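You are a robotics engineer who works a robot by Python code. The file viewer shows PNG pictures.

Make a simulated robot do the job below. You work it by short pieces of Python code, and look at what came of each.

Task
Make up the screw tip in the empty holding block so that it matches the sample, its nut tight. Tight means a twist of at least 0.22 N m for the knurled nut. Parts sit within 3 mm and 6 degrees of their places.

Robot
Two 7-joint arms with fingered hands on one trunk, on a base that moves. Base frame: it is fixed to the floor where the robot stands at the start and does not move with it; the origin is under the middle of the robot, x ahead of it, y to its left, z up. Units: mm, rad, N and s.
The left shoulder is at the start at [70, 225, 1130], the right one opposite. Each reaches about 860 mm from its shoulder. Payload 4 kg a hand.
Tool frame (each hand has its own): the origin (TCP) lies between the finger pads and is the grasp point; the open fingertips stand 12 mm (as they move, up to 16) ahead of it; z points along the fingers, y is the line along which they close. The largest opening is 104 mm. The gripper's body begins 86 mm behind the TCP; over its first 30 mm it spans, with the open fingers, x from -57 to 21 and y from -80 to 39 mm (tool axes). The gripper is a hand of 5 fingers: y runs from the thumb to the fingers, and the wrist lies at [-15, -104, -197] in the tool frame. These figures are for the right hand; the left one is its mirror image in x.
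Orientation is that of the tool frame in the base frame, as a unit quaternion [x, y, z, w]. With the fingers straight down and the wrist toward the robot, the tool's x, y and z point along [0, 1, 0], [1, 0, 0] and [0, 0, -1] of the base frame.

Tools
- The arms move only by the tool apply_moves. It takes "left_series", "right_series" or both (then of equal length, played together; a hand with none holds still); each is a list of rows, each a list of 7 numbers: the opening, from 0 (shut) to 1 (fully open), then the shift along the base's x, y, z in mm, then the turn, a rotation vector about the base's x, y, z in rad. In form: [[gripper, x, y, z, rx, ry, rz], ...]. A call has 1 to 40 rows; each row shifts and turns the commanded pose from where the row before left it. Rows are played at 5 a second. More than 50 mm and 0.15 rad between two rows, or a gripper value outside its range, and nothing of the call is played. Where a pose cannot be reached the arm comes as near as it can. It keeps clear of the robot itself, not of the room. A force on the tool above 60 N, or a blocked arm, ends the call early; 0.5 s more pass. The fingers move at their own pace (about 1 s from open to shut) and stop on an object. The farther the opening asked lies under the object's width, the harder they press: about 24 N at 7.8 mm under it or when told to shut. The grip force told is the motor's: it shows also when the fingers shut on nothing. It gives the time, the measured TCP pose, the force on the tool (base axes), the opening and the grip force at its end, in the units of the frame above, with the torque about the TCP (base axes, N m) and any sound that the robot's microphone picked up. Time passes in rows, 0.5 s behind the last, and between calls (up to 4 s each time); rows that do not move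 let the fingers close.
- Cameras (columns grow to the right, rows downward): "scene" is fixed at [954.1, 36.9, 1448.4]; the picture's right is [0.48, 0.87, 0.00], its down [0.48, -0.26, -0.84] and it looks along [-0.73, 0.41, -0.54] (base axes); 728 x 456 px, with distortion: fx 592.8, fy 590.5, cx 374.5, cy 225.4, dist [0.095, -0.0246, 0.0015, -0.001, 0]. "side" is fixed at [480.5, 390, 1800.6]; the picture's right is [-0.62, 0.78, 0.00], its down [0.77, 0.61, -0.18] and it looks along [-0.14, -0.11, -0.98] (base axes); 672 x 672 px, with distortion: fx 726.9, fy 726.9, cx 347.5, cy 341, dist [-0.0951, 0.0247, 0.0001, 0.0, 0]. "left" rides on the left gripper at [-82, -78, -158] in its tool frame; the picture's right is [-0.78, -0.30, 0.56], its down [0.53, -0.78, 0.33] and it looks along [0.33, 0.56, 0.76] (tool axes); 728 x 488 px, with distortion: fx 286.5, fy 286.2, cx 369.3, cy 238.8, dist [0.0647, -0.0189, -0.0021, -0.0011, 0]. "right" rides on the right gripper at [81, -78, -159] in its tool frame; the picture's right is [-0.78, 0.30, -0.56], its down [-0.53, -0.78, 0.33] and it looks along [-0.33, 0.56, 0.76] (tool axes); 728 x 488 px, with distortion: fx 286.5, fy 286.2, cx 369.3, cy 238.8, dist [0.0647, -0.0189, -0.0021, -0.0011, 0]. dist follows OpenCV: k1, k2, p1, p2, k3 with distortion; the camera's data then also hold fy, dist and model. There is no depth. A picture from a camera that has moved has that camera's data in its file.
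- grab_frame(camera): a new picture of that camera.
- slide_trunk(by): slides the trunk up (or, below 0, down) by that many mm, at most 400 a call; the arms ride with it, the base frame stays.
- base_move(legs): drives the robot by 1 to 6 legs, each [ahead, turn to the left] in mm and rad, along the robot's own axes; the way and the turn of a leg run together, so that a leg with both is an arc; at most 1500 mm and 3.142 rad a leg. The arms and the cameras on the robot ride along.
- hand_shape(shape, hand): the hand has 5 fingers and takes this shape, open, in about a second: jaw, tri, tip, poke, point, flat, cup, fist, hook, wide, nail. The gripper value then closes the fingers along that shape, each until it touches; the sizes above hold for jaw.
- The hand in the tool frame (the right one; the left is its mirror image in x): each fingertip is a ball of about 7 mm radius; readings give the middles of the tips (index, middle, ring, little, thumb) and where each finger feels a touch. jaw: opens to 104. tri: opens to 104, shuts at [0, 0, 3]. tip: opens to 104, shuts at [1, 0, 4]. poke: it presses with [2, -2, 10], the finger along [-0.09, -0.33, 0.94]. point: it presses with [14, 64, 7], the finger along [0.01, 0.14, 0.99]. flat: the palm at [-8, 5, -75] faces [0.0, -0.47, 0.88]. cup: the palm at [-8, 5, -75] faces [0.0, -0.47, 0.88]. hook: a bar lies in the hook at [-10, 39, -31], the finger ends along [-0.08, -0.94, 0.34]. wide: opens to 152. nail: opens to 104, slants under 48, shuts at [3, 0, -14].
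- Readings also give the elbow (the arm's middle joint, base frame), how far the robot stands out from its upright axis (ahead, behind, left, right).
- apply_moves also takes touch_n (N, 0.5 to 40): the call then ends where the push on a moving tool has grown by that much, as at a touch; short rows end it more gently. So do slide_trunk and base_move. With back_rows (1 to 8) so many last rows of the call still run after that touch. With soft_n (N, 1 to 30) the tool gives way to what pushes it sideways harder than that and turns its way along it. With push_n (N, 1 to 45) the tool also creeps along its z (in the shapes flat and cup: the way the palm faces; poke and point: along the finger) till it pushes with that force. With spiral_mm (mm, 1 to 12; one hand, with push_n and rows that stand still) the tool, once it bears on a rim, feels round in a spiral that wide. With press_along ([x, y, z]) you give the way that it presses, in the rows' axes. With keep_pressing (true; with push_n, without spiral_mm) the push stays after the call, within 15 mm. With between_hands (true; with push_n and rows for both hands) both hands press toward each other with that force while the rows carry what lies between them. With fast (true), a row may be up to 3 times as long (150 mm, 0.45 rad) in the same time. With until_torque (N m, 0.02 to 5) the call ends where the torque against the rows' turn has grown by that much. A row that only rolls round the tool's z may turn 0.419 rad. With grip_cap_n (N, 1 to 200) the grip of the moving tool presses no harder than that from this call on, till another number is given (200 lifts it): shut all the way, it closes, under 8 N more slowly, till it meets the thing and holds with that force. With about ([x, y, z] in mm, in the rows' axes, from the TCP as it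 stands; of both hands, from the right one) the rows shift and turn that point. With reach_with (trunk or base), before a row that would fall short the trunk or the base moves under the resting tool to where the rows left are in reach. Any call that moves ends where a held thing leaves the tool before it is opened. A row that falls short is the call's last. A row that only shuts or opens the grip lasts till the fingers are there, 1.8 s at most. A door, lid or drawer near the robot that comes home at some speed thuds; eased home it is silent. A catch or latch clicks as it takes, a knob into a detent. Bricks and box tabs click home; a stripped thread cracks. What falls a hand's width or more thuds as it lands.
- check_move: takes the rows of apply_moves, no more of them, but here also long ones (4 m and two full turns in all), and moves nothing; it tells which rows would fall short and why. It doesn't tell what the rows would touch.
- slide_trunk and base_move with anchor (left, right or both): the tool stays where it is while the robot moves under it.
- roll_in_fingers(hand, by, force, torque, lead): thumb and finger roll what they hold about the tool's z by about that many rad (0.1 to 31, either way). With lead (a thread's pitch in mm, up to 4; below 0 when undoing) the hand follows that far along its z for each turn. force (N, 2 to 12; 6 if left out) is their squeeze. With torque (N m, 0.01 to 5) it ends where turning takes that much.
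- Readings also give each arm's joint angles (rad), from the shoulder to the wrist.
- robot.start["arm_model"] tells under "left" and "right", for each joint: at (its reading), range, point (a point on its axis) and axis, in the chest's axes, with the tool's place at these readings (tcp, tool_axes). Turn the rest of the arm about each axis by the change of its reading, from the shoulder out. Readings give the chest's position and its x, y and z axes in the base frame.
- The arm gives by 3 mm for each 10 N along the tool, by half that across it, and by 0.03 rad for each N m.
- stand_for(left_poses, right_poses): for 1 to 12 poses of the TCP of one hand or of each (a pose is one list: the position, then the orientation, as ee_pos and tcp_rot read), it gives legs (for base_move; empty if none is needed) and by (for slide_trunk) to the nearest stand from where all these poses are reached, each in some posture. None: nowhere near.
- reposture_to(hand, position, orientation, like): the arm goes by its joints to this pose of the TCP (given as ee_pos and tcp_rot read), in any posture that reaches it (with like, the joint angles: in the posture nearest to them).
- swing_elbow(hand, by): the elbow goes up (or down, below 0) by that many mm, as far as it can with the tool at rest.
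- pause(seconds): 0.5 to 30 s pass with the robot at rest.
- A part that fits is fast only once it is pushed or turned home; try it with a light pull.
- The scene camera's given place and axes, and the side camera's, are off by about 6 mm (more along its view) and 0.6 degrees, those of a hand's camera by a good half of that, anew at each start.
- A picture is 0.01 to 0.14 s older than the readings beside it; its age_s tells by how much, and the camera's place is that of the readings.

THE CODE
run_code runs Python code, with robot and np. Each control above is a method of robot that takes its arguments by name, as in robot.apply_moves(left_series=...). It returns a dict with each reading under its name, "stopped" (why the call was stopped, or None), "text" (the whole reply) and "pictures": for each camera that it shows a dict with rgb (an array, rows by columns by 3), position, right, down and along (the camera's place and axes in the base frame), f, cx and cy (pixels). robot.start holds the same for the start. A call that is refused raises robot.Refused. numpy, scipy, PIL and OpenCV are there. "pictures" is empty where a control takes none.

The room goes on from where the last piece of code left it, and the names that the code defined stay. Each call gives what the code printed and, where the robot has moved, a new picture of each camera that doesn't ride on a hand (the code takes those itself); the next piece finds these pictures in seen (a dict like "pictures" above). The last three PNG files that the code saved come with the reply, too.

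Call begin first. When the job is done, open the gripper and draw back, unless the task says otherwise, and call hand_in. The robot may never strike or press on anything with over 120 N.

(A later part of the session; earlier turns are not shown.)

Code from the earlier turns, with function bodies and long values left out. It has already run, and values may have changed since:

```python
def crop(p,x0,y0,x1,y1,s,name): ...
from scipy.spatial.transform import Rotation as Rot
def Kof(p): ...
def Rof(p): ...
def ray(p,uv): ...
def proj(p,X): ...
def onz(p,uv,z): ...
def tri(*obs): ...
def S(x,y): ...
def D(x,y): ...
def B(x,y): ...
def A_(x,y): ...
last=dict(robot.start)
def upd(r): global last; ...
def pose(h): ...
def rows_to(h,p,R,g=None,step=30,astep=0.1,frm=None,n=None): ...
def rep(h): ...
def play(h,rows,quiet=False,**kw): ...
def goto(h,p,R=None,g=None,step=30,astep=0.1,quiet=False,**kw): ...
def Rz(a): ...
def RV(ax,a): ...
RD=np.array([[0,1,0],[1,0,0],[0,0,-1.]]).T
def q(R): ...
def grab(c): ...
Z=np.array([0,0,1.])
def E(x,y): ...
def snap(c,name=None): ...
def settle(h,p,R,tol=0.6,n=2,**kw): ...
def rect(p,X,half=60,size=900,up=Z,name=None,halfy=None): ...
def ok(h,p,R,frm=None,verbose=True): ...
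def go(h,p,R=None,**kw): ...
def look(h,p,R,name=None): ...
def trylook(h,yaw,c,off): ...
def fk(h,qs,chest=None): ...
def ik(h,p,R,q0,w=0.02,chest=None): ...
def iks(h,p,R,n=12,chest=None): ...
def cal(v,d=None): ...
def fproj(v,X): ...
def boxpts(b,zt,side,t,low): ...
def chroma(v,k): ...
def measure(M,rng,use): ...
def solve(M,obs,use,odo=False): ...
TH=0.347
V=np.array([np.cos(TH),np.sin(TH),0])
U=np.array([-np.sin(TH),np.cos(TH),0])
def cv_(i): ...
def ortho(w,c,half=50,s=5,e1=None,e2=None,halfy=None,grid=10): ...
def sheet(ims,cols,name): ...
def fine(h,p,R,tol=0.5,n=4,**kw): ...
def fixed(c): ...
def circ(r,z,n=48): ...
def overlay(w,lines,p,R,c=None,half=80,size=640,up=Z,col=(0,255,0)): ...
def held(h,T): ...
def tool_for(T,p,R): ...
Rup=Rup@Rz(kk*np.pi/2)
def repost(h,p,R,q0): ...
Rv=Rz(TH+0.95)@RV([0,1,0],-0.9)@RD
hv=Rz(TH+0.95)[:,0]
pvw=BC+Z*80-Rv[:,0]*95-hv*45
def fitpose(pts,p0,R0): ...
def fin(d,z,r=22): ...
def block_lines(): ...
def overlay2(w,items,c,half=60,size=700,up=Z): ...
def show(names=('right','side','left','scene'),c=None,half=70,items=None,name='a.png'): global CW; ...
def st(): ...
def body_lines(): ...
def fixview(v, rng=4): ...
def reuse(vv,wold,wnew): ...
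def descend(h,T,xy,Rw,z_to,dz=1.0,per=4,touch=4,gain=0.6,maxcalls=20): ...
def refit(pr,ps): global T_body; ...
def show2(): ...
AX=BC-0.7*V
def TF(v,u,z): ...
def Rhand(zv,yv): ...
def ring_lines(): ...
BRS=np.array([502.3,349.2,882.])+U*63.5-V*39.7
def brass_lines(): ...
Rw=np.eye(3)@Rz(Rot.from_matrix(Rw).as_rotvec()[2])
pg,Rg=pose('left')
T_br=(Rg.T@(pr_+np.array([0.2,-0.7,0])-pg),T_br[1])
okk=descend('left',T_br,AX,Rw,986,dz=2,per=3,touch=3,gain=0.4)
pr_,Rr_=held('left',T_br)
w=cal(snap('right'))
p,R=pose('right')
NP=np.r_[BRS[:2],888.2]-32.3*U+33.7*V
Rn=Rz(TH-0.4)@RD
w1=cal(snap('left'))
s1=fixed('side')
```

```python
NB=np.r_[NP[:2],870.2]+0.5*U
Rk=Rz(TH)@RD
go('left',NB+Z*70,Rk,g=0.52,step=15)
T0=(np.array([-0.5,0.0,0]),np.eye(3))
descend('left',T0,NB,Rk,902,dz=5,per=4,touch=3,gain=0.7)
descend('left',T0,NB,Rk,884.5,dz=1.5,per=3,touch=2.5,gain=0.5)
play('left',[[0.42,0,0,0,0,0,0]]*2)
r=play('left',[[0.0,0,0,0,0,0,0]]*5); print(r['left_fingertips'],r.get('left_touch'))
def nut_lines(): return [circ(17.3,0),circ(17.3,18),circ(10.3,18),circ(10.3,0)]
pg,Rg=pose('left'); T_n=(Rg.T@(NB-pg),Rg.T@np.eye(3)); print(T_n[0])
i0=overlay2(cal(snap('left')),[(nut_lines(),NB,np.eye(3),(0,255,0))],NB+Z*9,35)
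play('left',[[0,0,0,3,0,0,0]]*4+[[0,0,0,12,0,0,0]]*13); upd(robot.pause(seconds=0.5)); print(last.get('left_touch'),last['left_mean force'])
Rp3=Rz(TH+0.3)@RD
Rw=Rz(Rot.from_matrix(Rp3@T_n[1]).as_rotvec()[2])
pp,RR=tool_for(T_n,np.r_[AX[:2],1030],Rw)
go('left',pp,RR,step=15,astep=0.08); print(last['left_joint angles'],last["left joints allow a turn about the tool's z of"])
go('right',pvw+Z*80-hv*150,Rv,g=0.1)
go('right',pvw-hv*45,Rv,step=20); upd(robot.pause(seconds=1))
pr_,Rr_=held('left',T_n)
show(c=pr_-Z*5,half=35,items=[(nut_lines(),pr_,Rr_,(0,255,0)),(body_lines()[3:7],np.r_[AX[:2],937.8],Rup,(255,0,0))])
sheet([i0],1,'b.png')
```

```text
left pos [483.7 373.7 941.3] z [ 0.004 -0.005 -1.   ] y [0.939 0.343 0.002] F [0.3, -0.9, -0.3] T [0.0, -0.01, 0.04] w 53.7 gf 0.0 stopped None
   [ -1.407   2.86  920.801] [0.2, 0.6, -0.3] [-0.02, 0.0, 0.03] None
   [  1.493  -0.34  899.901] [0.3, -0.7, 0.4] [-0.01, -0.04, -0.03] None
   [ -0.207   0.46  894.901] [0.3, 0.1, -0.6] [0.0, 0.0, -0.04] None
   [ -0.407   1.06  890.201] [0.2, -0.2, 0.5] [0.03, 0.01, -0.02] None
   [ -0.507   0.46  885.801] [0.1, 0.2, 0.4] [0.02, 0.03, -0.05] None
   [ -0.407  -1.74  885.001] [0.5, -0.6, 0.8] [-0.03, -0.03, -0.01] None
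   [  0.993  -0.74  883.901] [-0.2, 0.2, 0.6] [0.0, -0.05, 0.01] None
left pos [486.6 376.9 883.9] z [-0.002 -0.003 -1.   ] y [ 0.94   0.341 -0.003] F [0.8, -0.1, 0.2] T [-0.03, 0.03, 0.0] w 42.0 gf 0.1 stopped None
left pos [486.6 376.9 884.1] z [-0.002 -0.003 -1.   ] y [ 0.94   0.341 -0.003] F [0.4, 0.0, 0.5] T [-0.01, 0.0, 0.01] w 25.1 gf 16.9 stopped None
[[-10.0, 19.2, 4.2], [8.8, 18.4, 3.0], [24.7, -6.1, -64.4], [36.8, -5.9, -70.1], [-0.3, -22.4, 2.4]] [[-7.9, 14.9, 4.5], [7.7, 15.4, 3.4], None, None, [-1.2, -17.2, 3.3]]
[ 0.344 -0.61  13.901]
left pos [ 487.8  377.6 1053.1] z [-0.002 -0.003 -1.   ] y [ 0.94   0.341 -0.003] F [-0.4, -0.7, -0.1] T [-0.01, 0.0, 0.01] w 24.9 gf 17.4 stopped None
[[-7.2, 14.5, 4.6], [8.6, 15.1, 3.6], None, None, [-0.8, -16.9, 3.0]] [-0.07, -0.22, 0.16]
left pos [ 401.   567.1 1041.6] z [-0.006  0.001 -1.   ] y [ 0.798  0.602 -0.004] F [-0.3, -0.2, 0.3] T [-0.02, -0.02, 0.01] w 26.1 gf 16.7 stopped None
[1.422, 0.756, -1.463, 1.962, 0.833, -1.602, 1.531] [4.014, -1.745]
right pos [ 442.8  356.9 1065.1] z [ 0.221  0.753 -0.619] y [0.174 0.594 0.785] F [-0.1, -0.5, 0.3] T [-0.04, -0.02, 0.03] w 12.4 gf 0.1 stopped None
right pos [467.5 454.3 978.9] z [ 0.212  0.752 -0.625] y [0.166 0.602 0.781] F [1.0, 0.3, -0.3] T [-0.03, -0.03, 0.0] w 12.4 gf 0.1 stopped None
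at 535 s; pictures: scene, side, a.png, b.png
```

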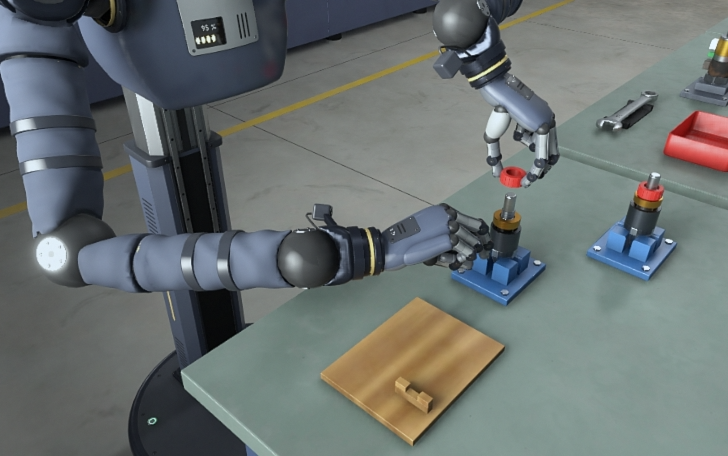

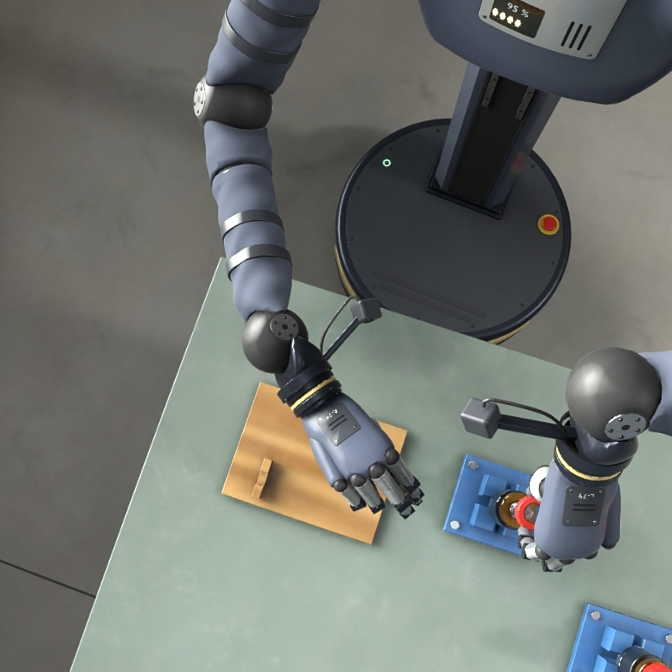

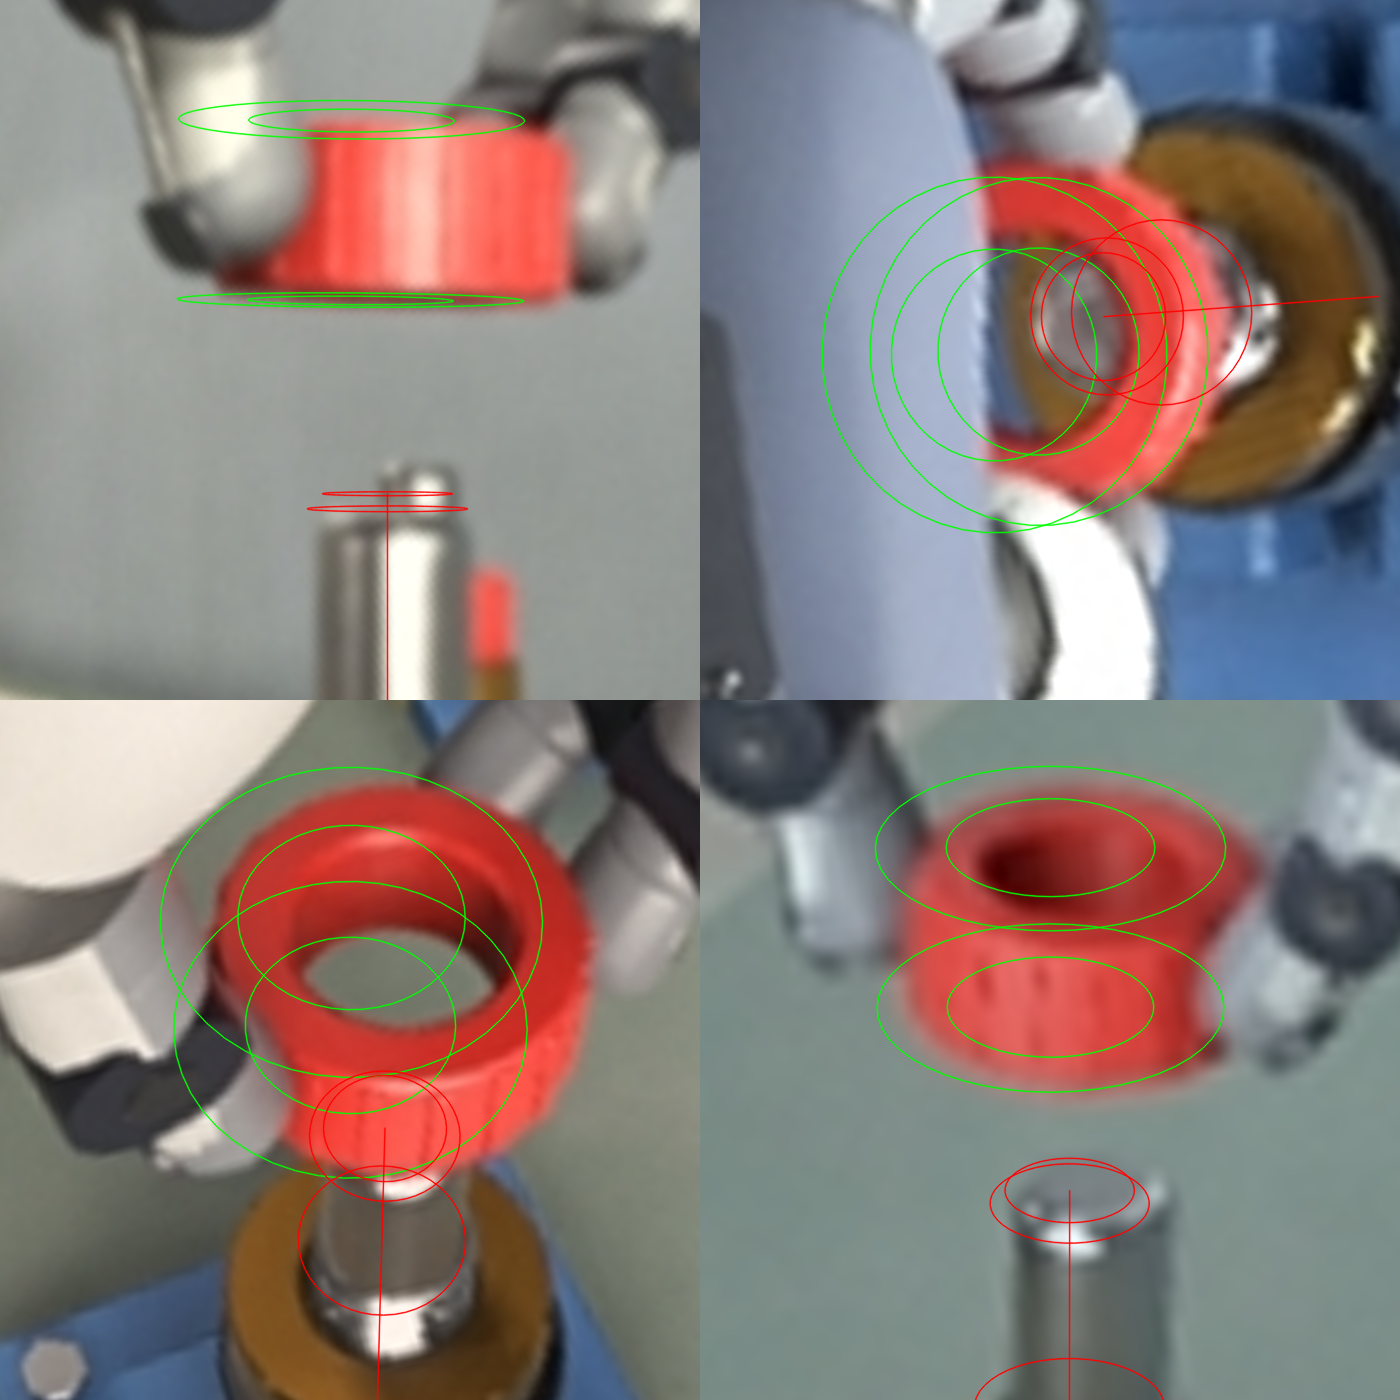

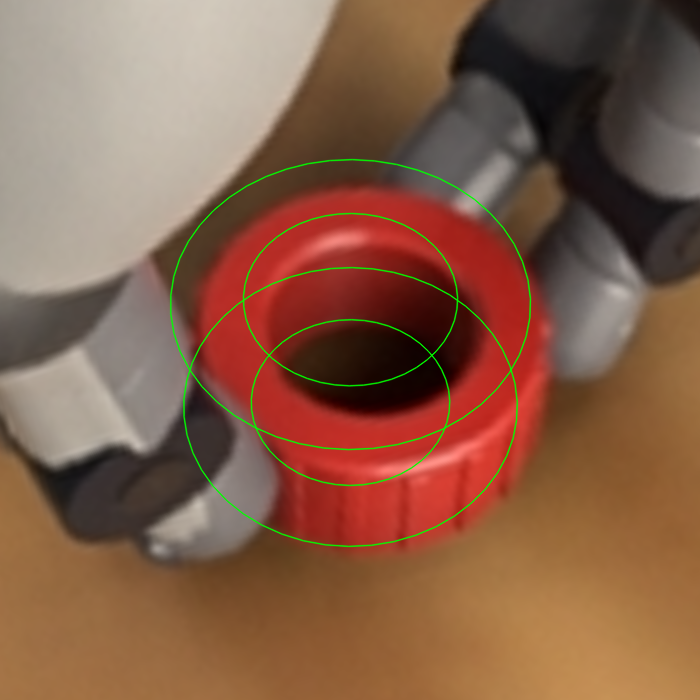

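```python
pr_,Rr_=held('left',T_n); pg,Rg=pose('left'); print(pr_-AX)
T_n=(Rg.T@(np.r_[AX[:2]+[-0.3,-1.1],pr_[2]]-pg),T_n[1]); print(T_n[0])
descend('left',T_n,AX,Rw,1011,dz=2,per=3,touch=3,gain=0.5)
pr_,Rr_=held('left',T_n)
show(c=np.r_[AX[:2],1010],half=30,items=[(body_lines()[6:7],np.r_[AX[:2],937.8],Rup,(255,0,0))])
```

```text
[ -3.61    0.755 124.203]
[-3.13   0.916 13.879]
   [   1.559   -0.967 1020.923] [-0.1, -0.3, -0.4] [-0.01, 0.01, 0.01] None
   [  -0.376   -0.962 1015.335] [0.4, 1.0, -0.2] [0.01, 0.03, -0.01] None
   [   0.724    0.238 1009.435] [-0.7, -0.6, 0.4] [-0.02, -0.01, 0.01] None
at 538 s; pictures: scene, side, a.png
```

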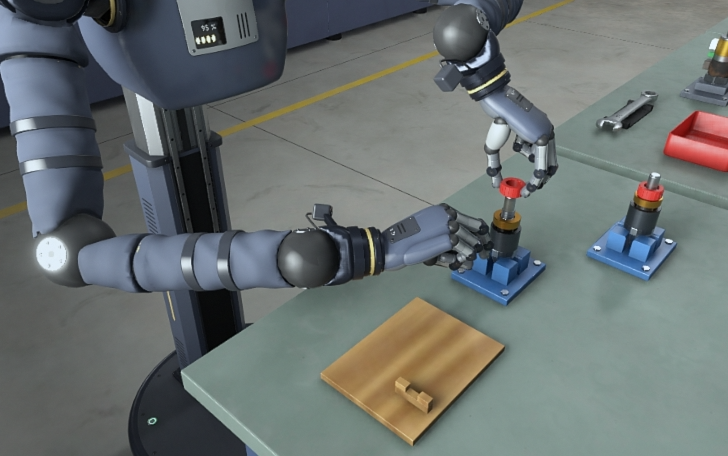

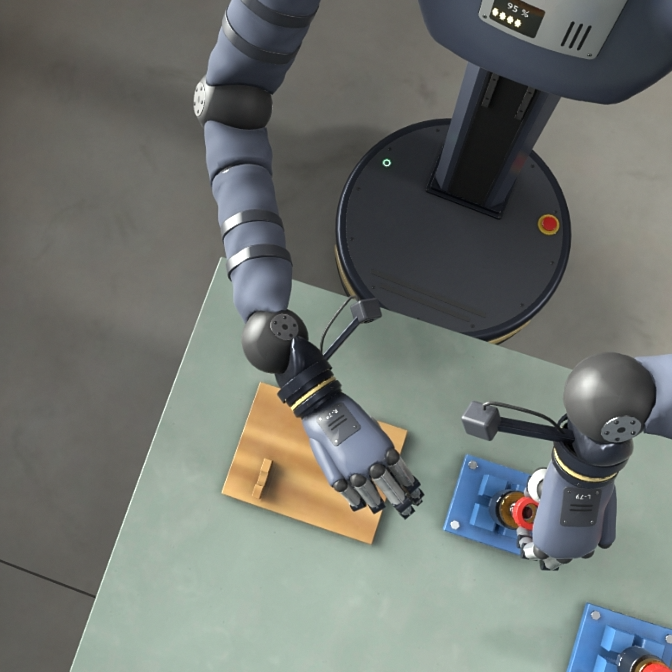

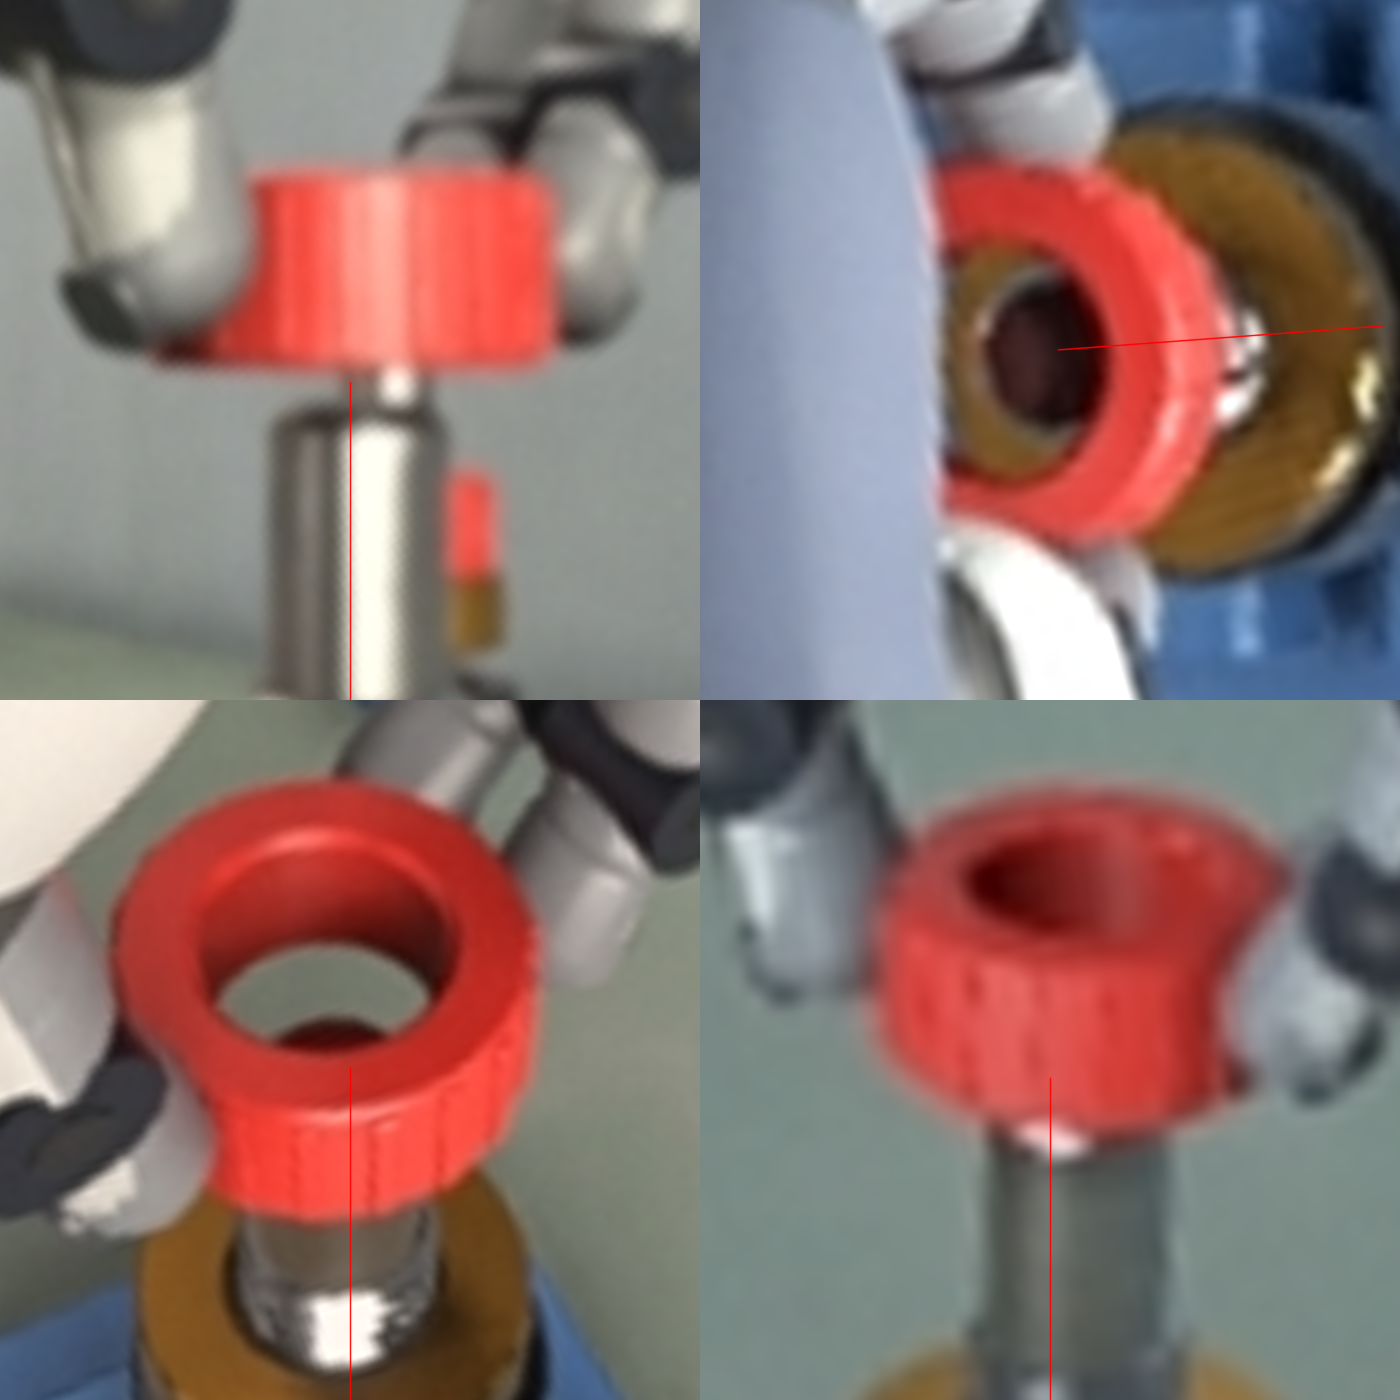

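```python
pr_,Rr_=held('left',T_n); pg,Rg=pose('left')
T_n=(Rg.T@(np.r_[AX[:2]+[-0.4,0.3],pr_[2]+0.5]-pg),T_n[1]); print(T_n[0])
okk=descend('left',T_n,AX,Rw,987,dz=2,per=3,touch=3,gain=0.4)
if okk: descend('left',T_n,AX,Rw,968,dz=0.8,per=3,touch=2.5,gain=0.3)
upd(robot.pause(seconds=1)); rep('left'); print(last['left_mean force'],last['left_touch'])
show(c=np.r_[AX[:2],983],half=30,items=[(body_lines()[6:7],np.r_[AX[:2],937.8],Rup,(255,0,0))])
```

```text
[-2.406  0.055 13.376]
   [  -1.2      1.1   1004.435] [-0.8, -0.4, -0.6] [0.05, 0.0, 0.02] None
   [ -0.5    -0.    998.235] [0.0, 0.3, -0.7] [-0.02, 0.01, 0.0] None
   [  0.5    -0.9   991.835] [0.0, -0.5, 0.5] [0.04, -0.02, 0.03] None
   [ -0.8    -0.1   985.935] [-0.6, -0.8, -0.2] [0.0, 0.0, -0.02] None
   [ -0.2    -0.9   983.535] [0.4, -0.7, 0.4] [0.01, -0.02, 0.05] None
   [ -0.7    -1.1   981.935] [0.1, -0.2, -0.7] [-0.02, 0.0, 0.02] None
   [  0.085  -1.127 980.637] [-0.6, -0.1, 1.6] [-0.01, 0.03, -0.02] None
   [ -0.027   0.25  980.239] [0.6, -1.8, 1.2] [-0.07, 0.04, -0.05] STOP
left pos [400.7 569.1 993.6] z [ 0.001 -0.007 -1.   ] y [ 0.799  0.601 -0.004] F [-0.4, 0.1, 1.1] T [-0.01, 0.03, -0.01] w 24.1 gf 24.2 stopped None
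[-0.48, -1.24, 1.42] [[-7.9, 15.8, 2.7], [7.0, 13.6, 3.2], None, None, [-1.8, -18.1, 3.5]]
at 547 s; pictures: scene, side, a.png
```

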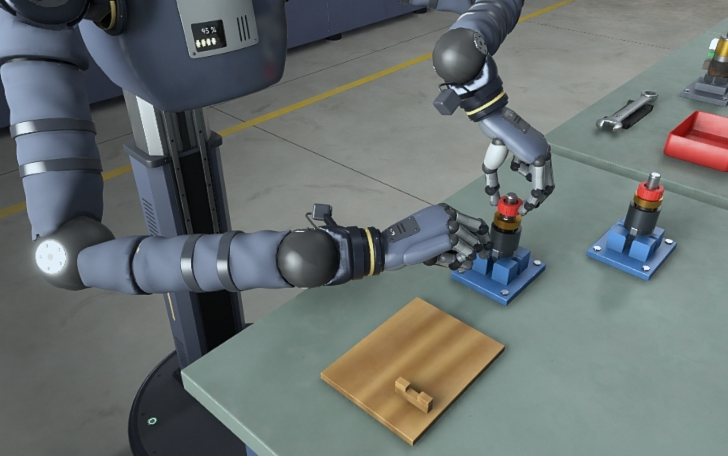

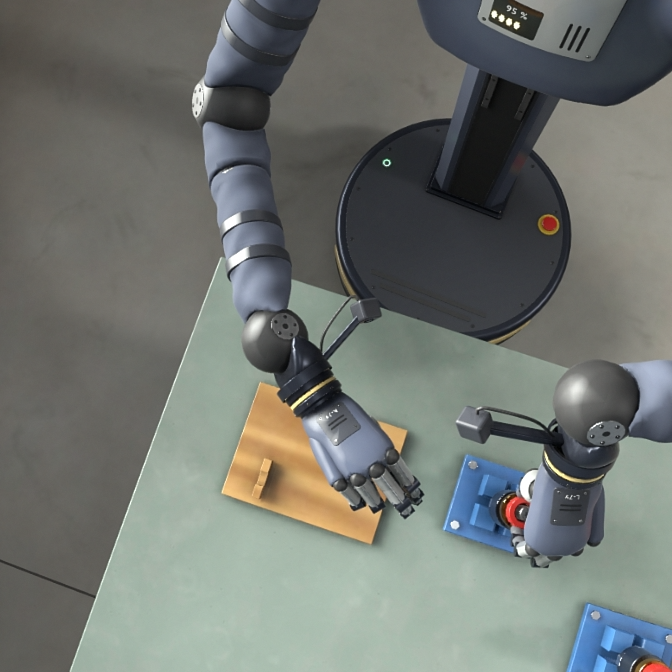

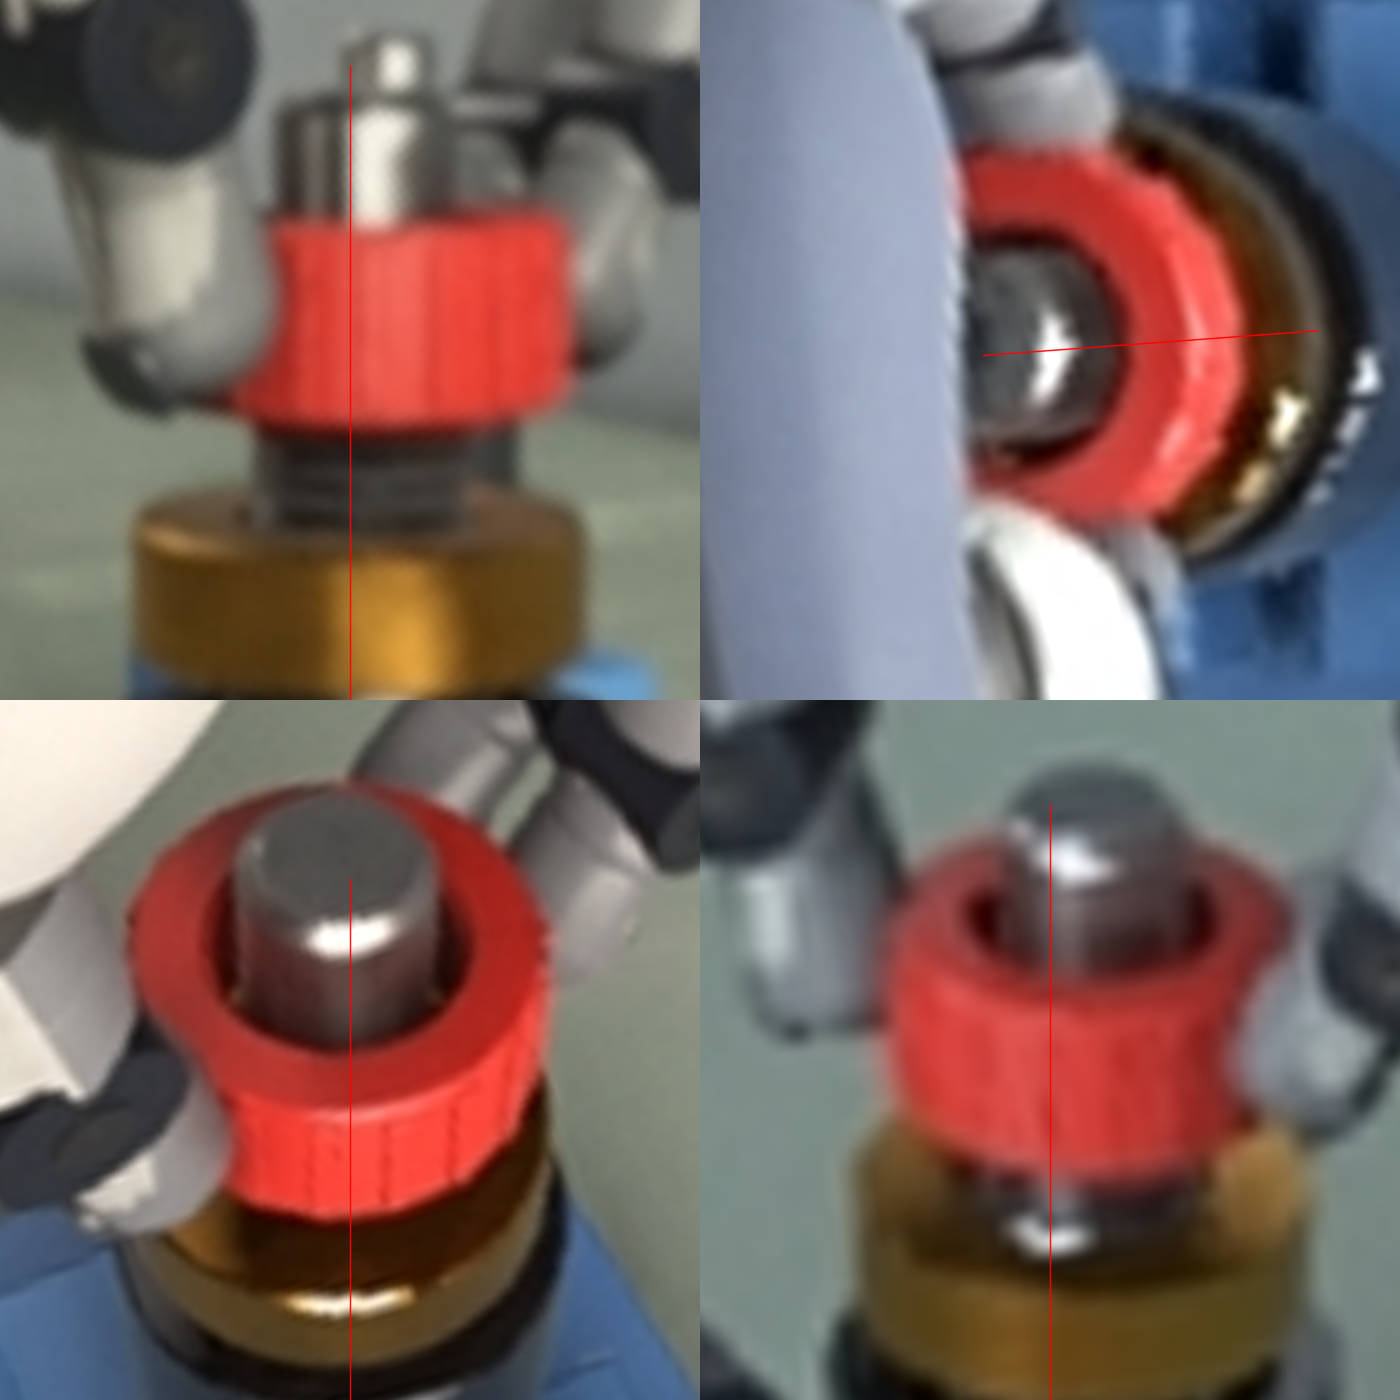

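```python
def nutview(name='a.png',z=980,half=32):
    ws=[cal(snap('right')),fixed('scene')]
    sheet([rect(w,np.r_[AX[:2],z],half,700)['rgb'] for w in ws],2,name); return ws
p,R=pose('left'); ab=(np.r_[AX[:2],p[2]]-p)*0.6
rows=[[0,0,0,0,0,0,-0.1]]*20
print(robot.check_move(left_series=rows)['text'][:200])
r=play('left',rows,push_n=3,until_torque=0.15,about=list(map(float,ab))); print(r['text'])
nutview();
```

```text
every row is in reach
left fingertips at the last pose, as now bent (base frame): [[398.0, 549.0, 989.0], [413.0, 553.0, 989.0], [425.0, 578.0, 1058.0], [437.0, 583.0, 1062.0], [396.0, 590.0, 989.0]]
left pos [403.4 568.  991.8] z [-0.002  0.002 -1.   ] y [ 0.213 -0.977 -0.002] F [0.2, 0.0, 2.1] T [-0.06, -0.02, 0.02] w 23.1 gf 23.8 stopped None
time: 551.5
left_ee_pos: [403.4, 568.0, 991.8]
left_tcp_rot: [0.994, 0.107, -0.001, -0.001]
left_force: [0.2, 0.0, 2.1]
left_torque: [-0.06, -0.02, 0.02]
left_grip_width: 23.1
left_grasp_force: 23.8
left_shape: tri
left_fingertips: [[-10.3, 18.9, 4.2], [8.9, 18.0, 4.5], [24.8, -3.9, -66.1], [36.8, -5.9, -70.1], [0.1, -22.6, 2.9]]
left_touch: [[-9.0, 15.0, 3.7], [7.0, 14.2, 3.7], -, -, [-1.9, -17.2, 3.1]]
left_joint angles: [1.307, 0.764, -1.354, 1.381, 1.958, -1.264, -1.141]
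left_elbow: [96.3, 749.7, 1195.8]
right_ee_pos: [467.2, 453.9, 979.2]
right_tcp_rot: [0.122, 0.893, 0.429, 0.06]
right_force: [-0.4, -0.3, -0.6]
right_torque: [0.03, -0.01, 0.01]
right_grip_width: 12.4
right_grasp_force: 0.1
right_shape: tri
right_fingertips: [[7.6, 12.6, 3.5], [-9.4, 11.8, 4.1], [-24.8, -7.0, -54.7], [-37.1, -8.3, -62.5], [-0.5, -13.3, 2.3]]
right_joint angles: [0.473, 0.314, -0.656, 1.557, 1.62, -0.442, -1.063]
right_elbow: [226.3, 1.4, 978.4]
left joints allow a turn about the tool's z of: [2.094, -3.665]
trunk travel left (down, up): [-752.0, 188.0]
robot x, y, heading: [-84.2, 240.2, 0.284]
stands out: [633.0, 270.0, 512.0, 392.0]
chest position: [-82.7, 238.8, 1256.5]
chest axes: [[0.9594, 0.282, 0.0003], [-0.282, 0.9594, 0.0], [-0.0003, -0.0001, 1.0]]
stops so far: 1
at 552 s; pictures: scene, side, a.png
```

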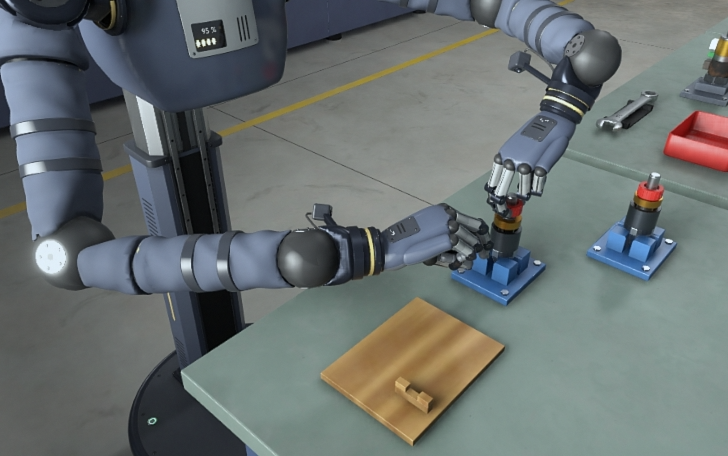

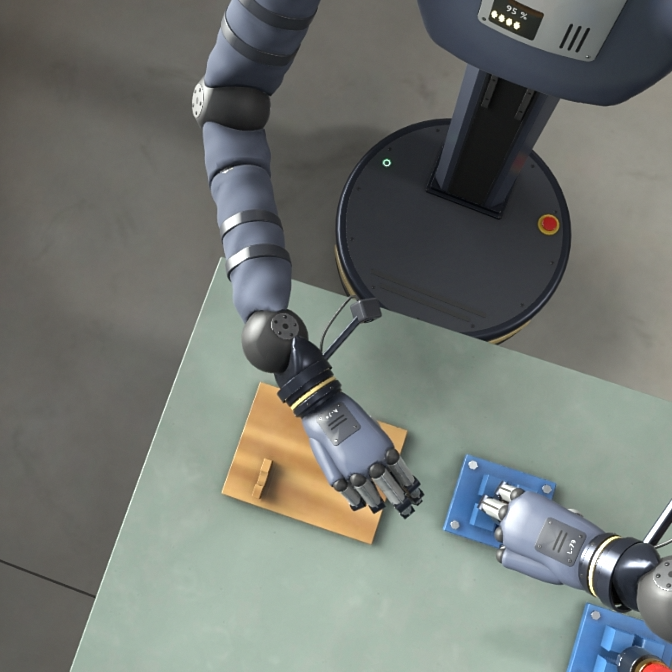

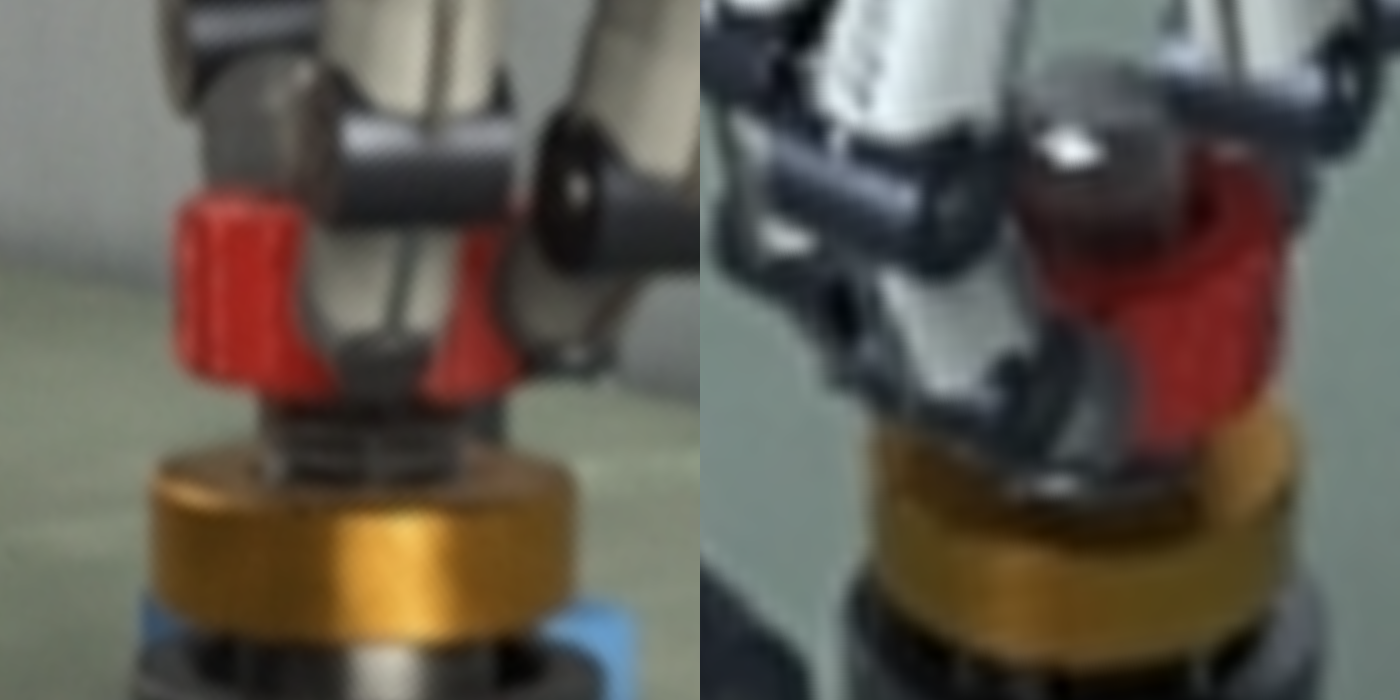

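```python
def heading(h): 
    R=pose(h)[1]; return np.arctan2(R[1,1],R[0,1])
def tcp_at(hd,z):
    R=Rz(hd)@RD; return np.r_[AX[:2],z]+R[:,0]*1.8,R
def back(hd,z):
    play('left',[[0.4,0,0,0,0,0,0],[0.54,0,0,0,0,0,0],[0.54,0,0,0,0,0,0],[0.54,0,0,0,0,0,0]],quiet=True)
    p,R=tcp_at(hd,z); p0,R0=pose('left'); a=hd-heading('left')
    n=int(np.ceil(abs(a)/0.13)); rows=[]; cur=(p0,R0)
    for i in range(1,n+1):
        pi,Ri=tcp_at(hd-a*(1-i/n),p0[2]+(z-p0[2])*i/n); rows+=rows_to('left',pi,Ri,n=1,frm=cur); cur=(pi,Ri)
    r=play('left',rows,quiet=True)
    for i in range(3):
        if np.linalg.norm(pose('left')[0]-p)<1.2: break
        p1=pose('left')[0]; goto('left',p1+(p-p1)*0.6,R,quiet=True)
    return r
def grip():
    play('left',[[0.42,0,0,0,0,0,0]],quiet=True)
    r=play('left',[[0.0,0,0,0,0,0,0]]*5,quiet=True); return r
def turn(a,tq,step=0.1,push=3):
    p,R=pose('left'); ab=-R[:,0]*1.8
    n=int(round(a/step))
    return play('left',[[0,0,0,0,0,0,-step]]*n,quiet=True,push_n=push,until_torque=tq,about=list(map(float,ab)))
def stroke(tq=0.15,a=2.6):
    z=pose('left')[0][2]+0.4
    back(TH+0.5,z); r=grip()
    print('grip',pose('left')[0],r['left_grip_width'],r['left_grasp_force'],r.get('left_touch'),r['left_force'])
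    r=turn(a,tq); print('turn',pose('left')[0],round(heading('left')-TH,2),r['left_force'],r['left_torque'],r['stopped'],[k for k in r if 'sound' in k or 'hear' in k])
    return r
for i in range(2):
    r=stroke()
    if r['stopped']: break
z=pose('left')[0][2]+0.4; back(TH-0.3,z)
nutview();
```

```text
grip [400.5 568.2 992.5] 24.4 24.5 [[-7.7, 16.4, 4.4], [7.1, 14.5, 2.8], None, None, [0.1, -16.8, 3.0]] [-1.0, 0.0, 0.0]
turn [404.4 566.9 990.7] -2.1 [-0.7, 0.9, 1.9] [0.01, -0.02, 0.02] None []
grip [400.3 568.  992.1] 27.1 17.0 [[-6.7, 15.2, 3.5], [6.4, 14.8, 2.6], None, None, [-0.6, -17.0, 2.6]] [-0.2, 0.2, -0.2]
turn [403.3 567.1 989.8] -2.1 [1.0, -0.2, 2.5] [0.01, 0.03, 0.01] None []
at 588 s; pictures: scene, side, a.png
```

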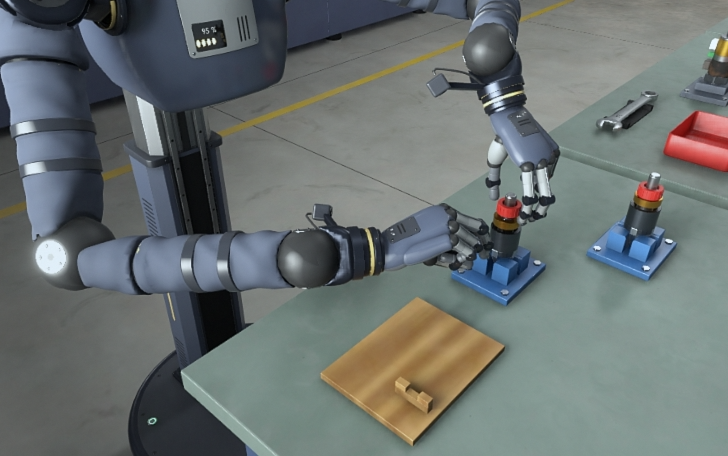

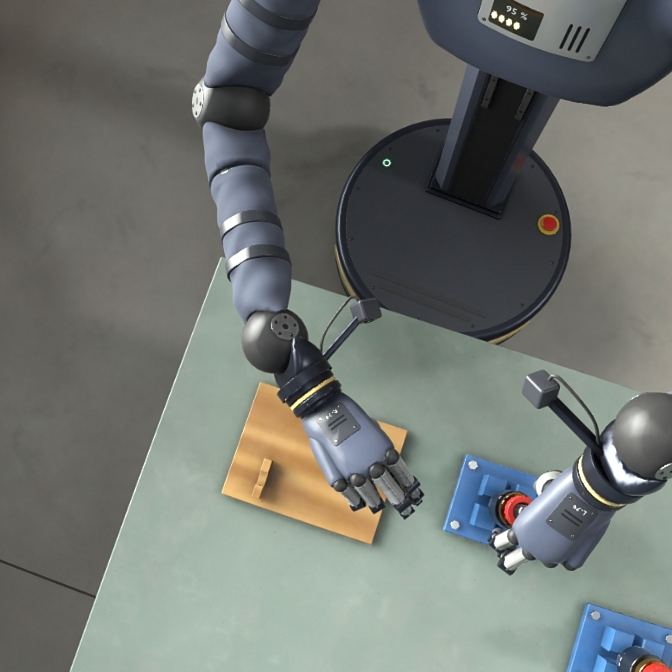

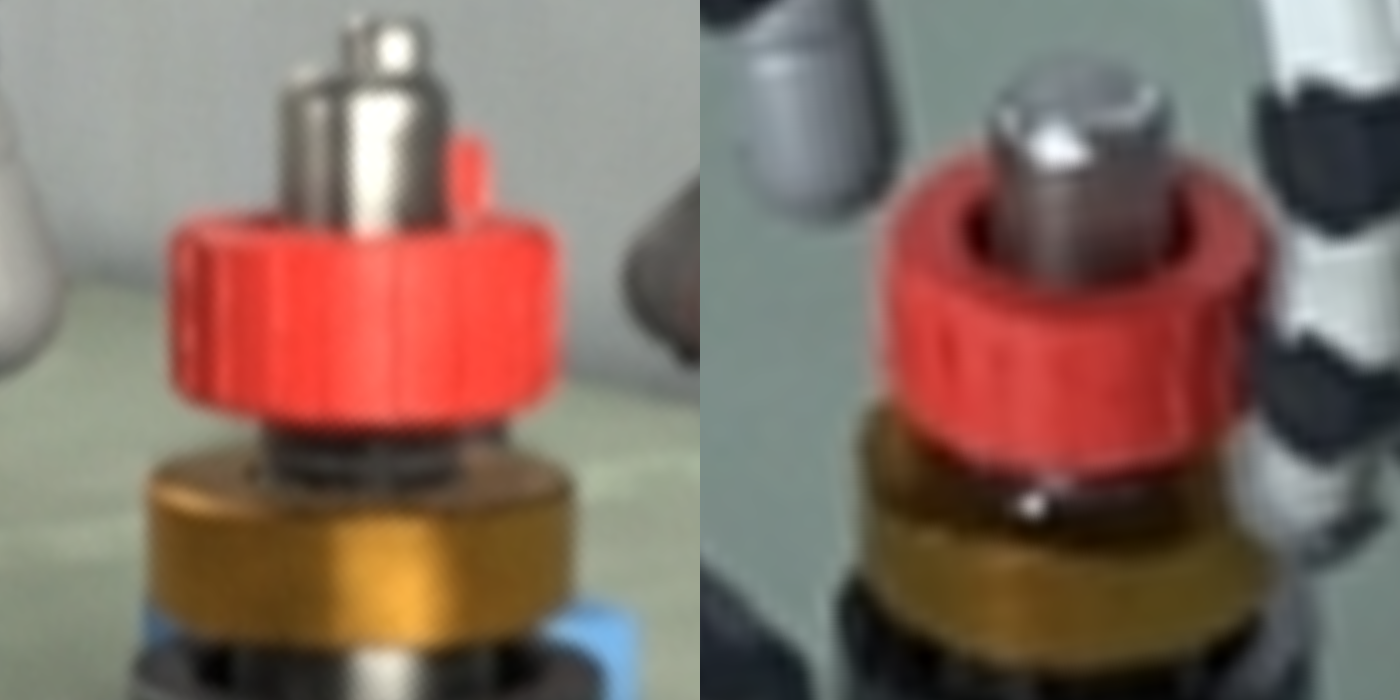

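```python
for i in range(5):
    r=stroke()
    if r['stopped']: break
z=pose('left')[0][2]+0.4; back(TH-0.3,z)
nutview();
```

```text
grip [400.1 568.1 990.4] 21.9 23.8 [[-7.8, 15.8, 4.4], [7.2, 15.1, 4.7], None, None, [-1.4, -16.1, 3.2]] [0.1, -0.1, -0.1]
turn [403.9 566.6 988.1] -2.1 [0.2, 0.5, 3.1] [-0.03, 0.02, 0.07] None []
grip [403.  567.1 988.5] 24.8 22.8 [[-5.7, 15.0, 4.1], [6.9, 14.4, 2.4], None, None, [-1.2, -18.2, 3.0]] [-0.7, 1.0, -0.1]
turn [404.8 565.7 986.3] -2.1 [-0.6, -0.6, 2.5] [0.04, 0.02, 0.02] None []
grip [400.3 568.  987.1] 25.2 21.1 [[-6.6, 16.1, 4.1], [7.2, 14.4, 3.5], None, None, [-0.3, -17.0, 3.6]] [-0.8, 0.0, 0.3]
turn [403.2 566.7 985.8] -2.1 [-0.5, -0.1, 3.3] [-0.03, 0.0, -0.01] None []
grip [400.9 568.6 986.3] 24.3 20.4 [[-6.5, 15.7, 4.3], [7.2, 14.6, 4.1], None, None, [-0.6, -16.8, 3.7]] [0.1, 0.9, 1.1]
turn [404.3 566.9 985.6] -2.1 [-0.9, -0.1, 1.8] [0.0, 0.0, 0.02] None []
grip [400.9 568.5 986.1] 23.7 23.1 [[-6.6, 15.2, 5.1], [6.5, 13.1, 4.0], None, None, [0.6, -16.9, 3.0]] [-0.8, -0.6, 0.4]
turn [404.7 565.6 984.7] -2.1 [0.3, 0.7, 2.1] [-0.04, 0.05, 0.02] None []
at 676 s; pictures: scene, side, a.png
```

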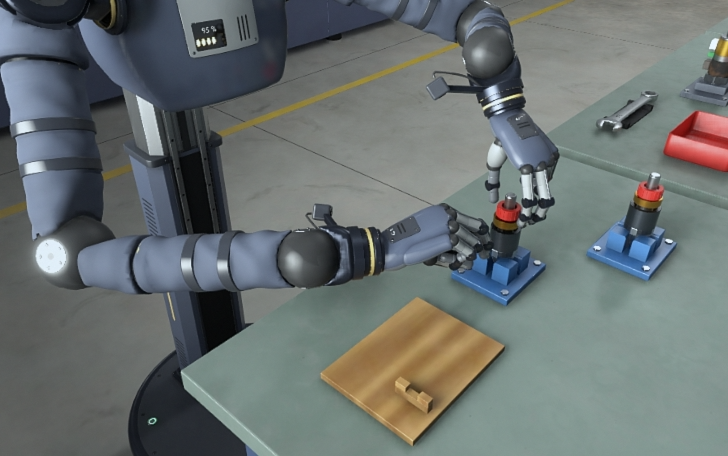

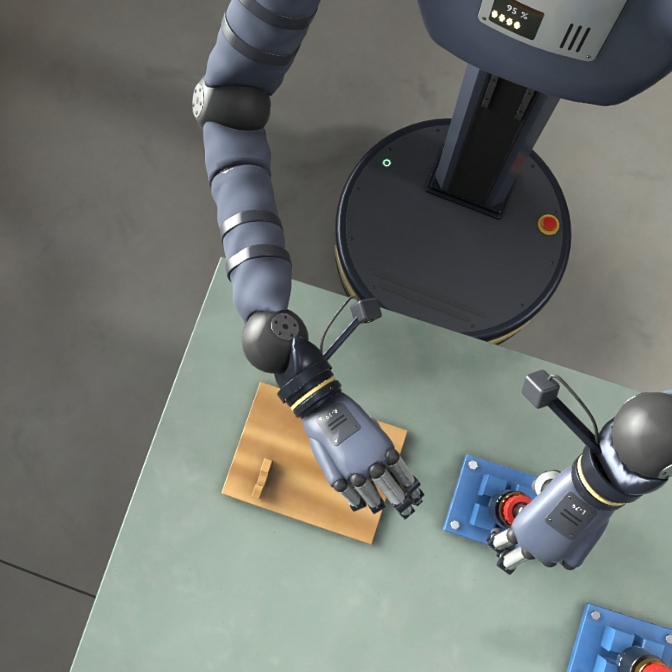

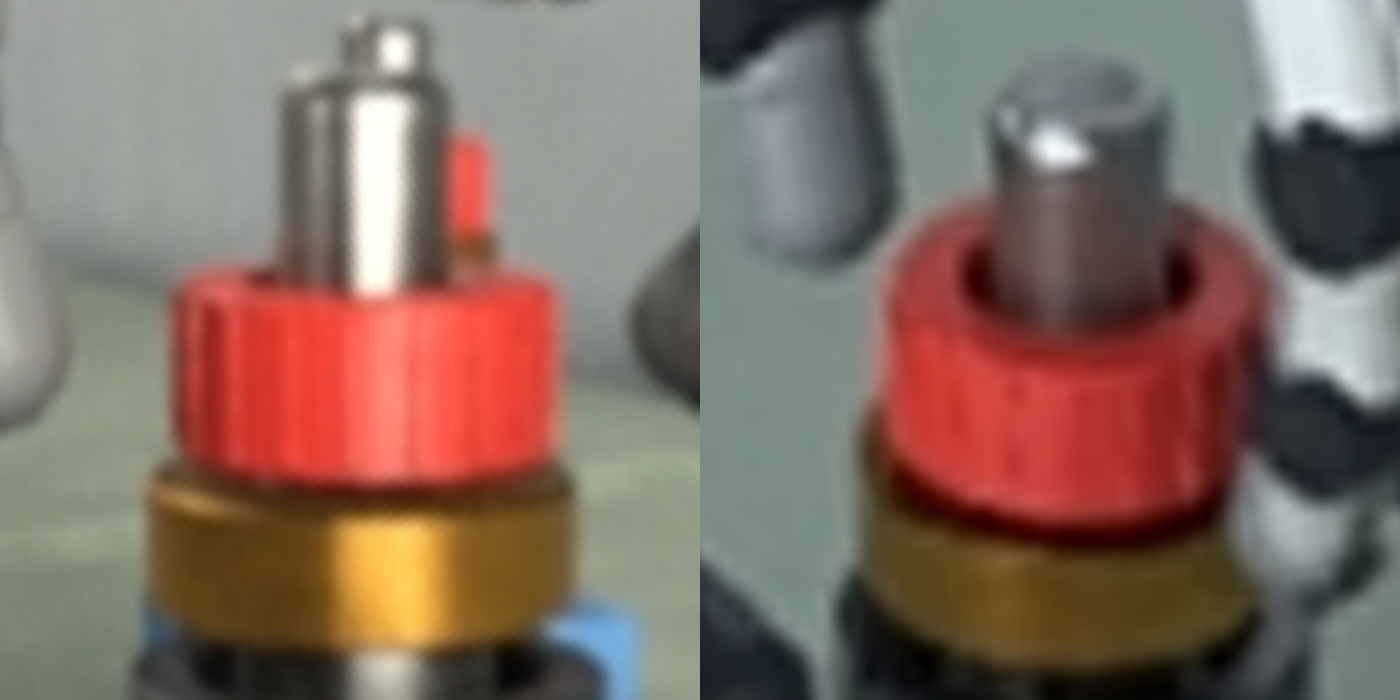

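```python
for i in range(3):
    r=stroke(tq=0.15)
    if r['stopped']: break
print(r['text'][:700]); print(r['text'][-300:])
nutview();
```

```text
grip [399.8 568.4 986.2] 23.7 22.3 [[-7.7, 16.0, 3.6], [7.3, 14.2, 3.7], None, None, [0.5, -16.9, 3.4]] [0.8, 0.2, 0.3]
turn [401.5 566.4 984.3] -2.1 [0.7, 0.5, 2.4] [0.0, 0.0, 0.04] None []
grip [401.3 568.5 984. ] 25.9 20.7 [[-6.5, 15.7, 3.8], [6.8, 14.9, 3.0], None, None, [-0.5, -17.0, 3.0]] [0.0, -1.4, -0.2]
turn [404.  566.2 983.1] -2.11 [-1.8, 0.6, 2.8] [-0.02, 0.02, 0.06] None []
grip [401.3 569.  984.6] 24.3 21.5 [[-7.7, 16.4, 3.9], [6.8, 15.5, 3.1], None, None, [-0.1, -15.4, 3.1]] [0.1, 0.2, 0.1]
turn [400.9 568.7 983.2] 0.1 [-0.6, -0.3, 0.4] [0.02, -0.03, 0.18] stopped in row 5 (left hand): the torque grew by the amount asked; the commanded pose is now the measured one []
time: 718.2
left_ee_pos: [400.9, 568.7, 983.2]
left_tcp_rot: [0.532, 0.847, 0.003, 0.0]
left_force: [-0.6, -0.3, 0.4]
left_torque: [0.02, -0.03, 0.18]
left_grip_width: 22.8
left_grasp_force: 24.1
left_shape: tri
left_fingertips: [[-8.6, 20.3, 3.8], [10.4, 18.1, 2.4], [24.8, -5.5, -64.8], [37.5, -5.8, -70.1], [-2.4, -21.0, 3.5]]
left_touch: [[-8.0, 16.1, 4.3], [7.4, 14.9, 5.1], -, -, [-3.5, -15.6, 3.4]]
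left_joint angles: [0.909, 0.716, -0.988, 1.962, 0.548, -1.578, 1.119]
left_elbow: [66.7, 730.3, 1106.1]
right_ee_pos: [469.2, 453.0, 979.1]
right_tcp_rot: [0.122, 0.893, 0.429, 0.06]
right_force: [-0.5, 0.2, 0.7]
right_torque: [0.02, 0.0, -0.02]
right_grip_width: 12.4
right_grasp_force: 0.0
r
84]
stands out: [626.0, 270.0, 505.0, 392.0]
chest position: [-81.3, 239.6, 1256.2]
chest axes: [[0.9594, 0.2819, -0.0001], [-0.2819, 0.9594, 0.0001], [0.0001, -0.0001, 1.0]]
stops so far: 1
stopped in row 5 (left hand): the torque grew by the amount asked; the commanded pose is now the measured one
at 718 s; pictures: scene, side, a.png
```

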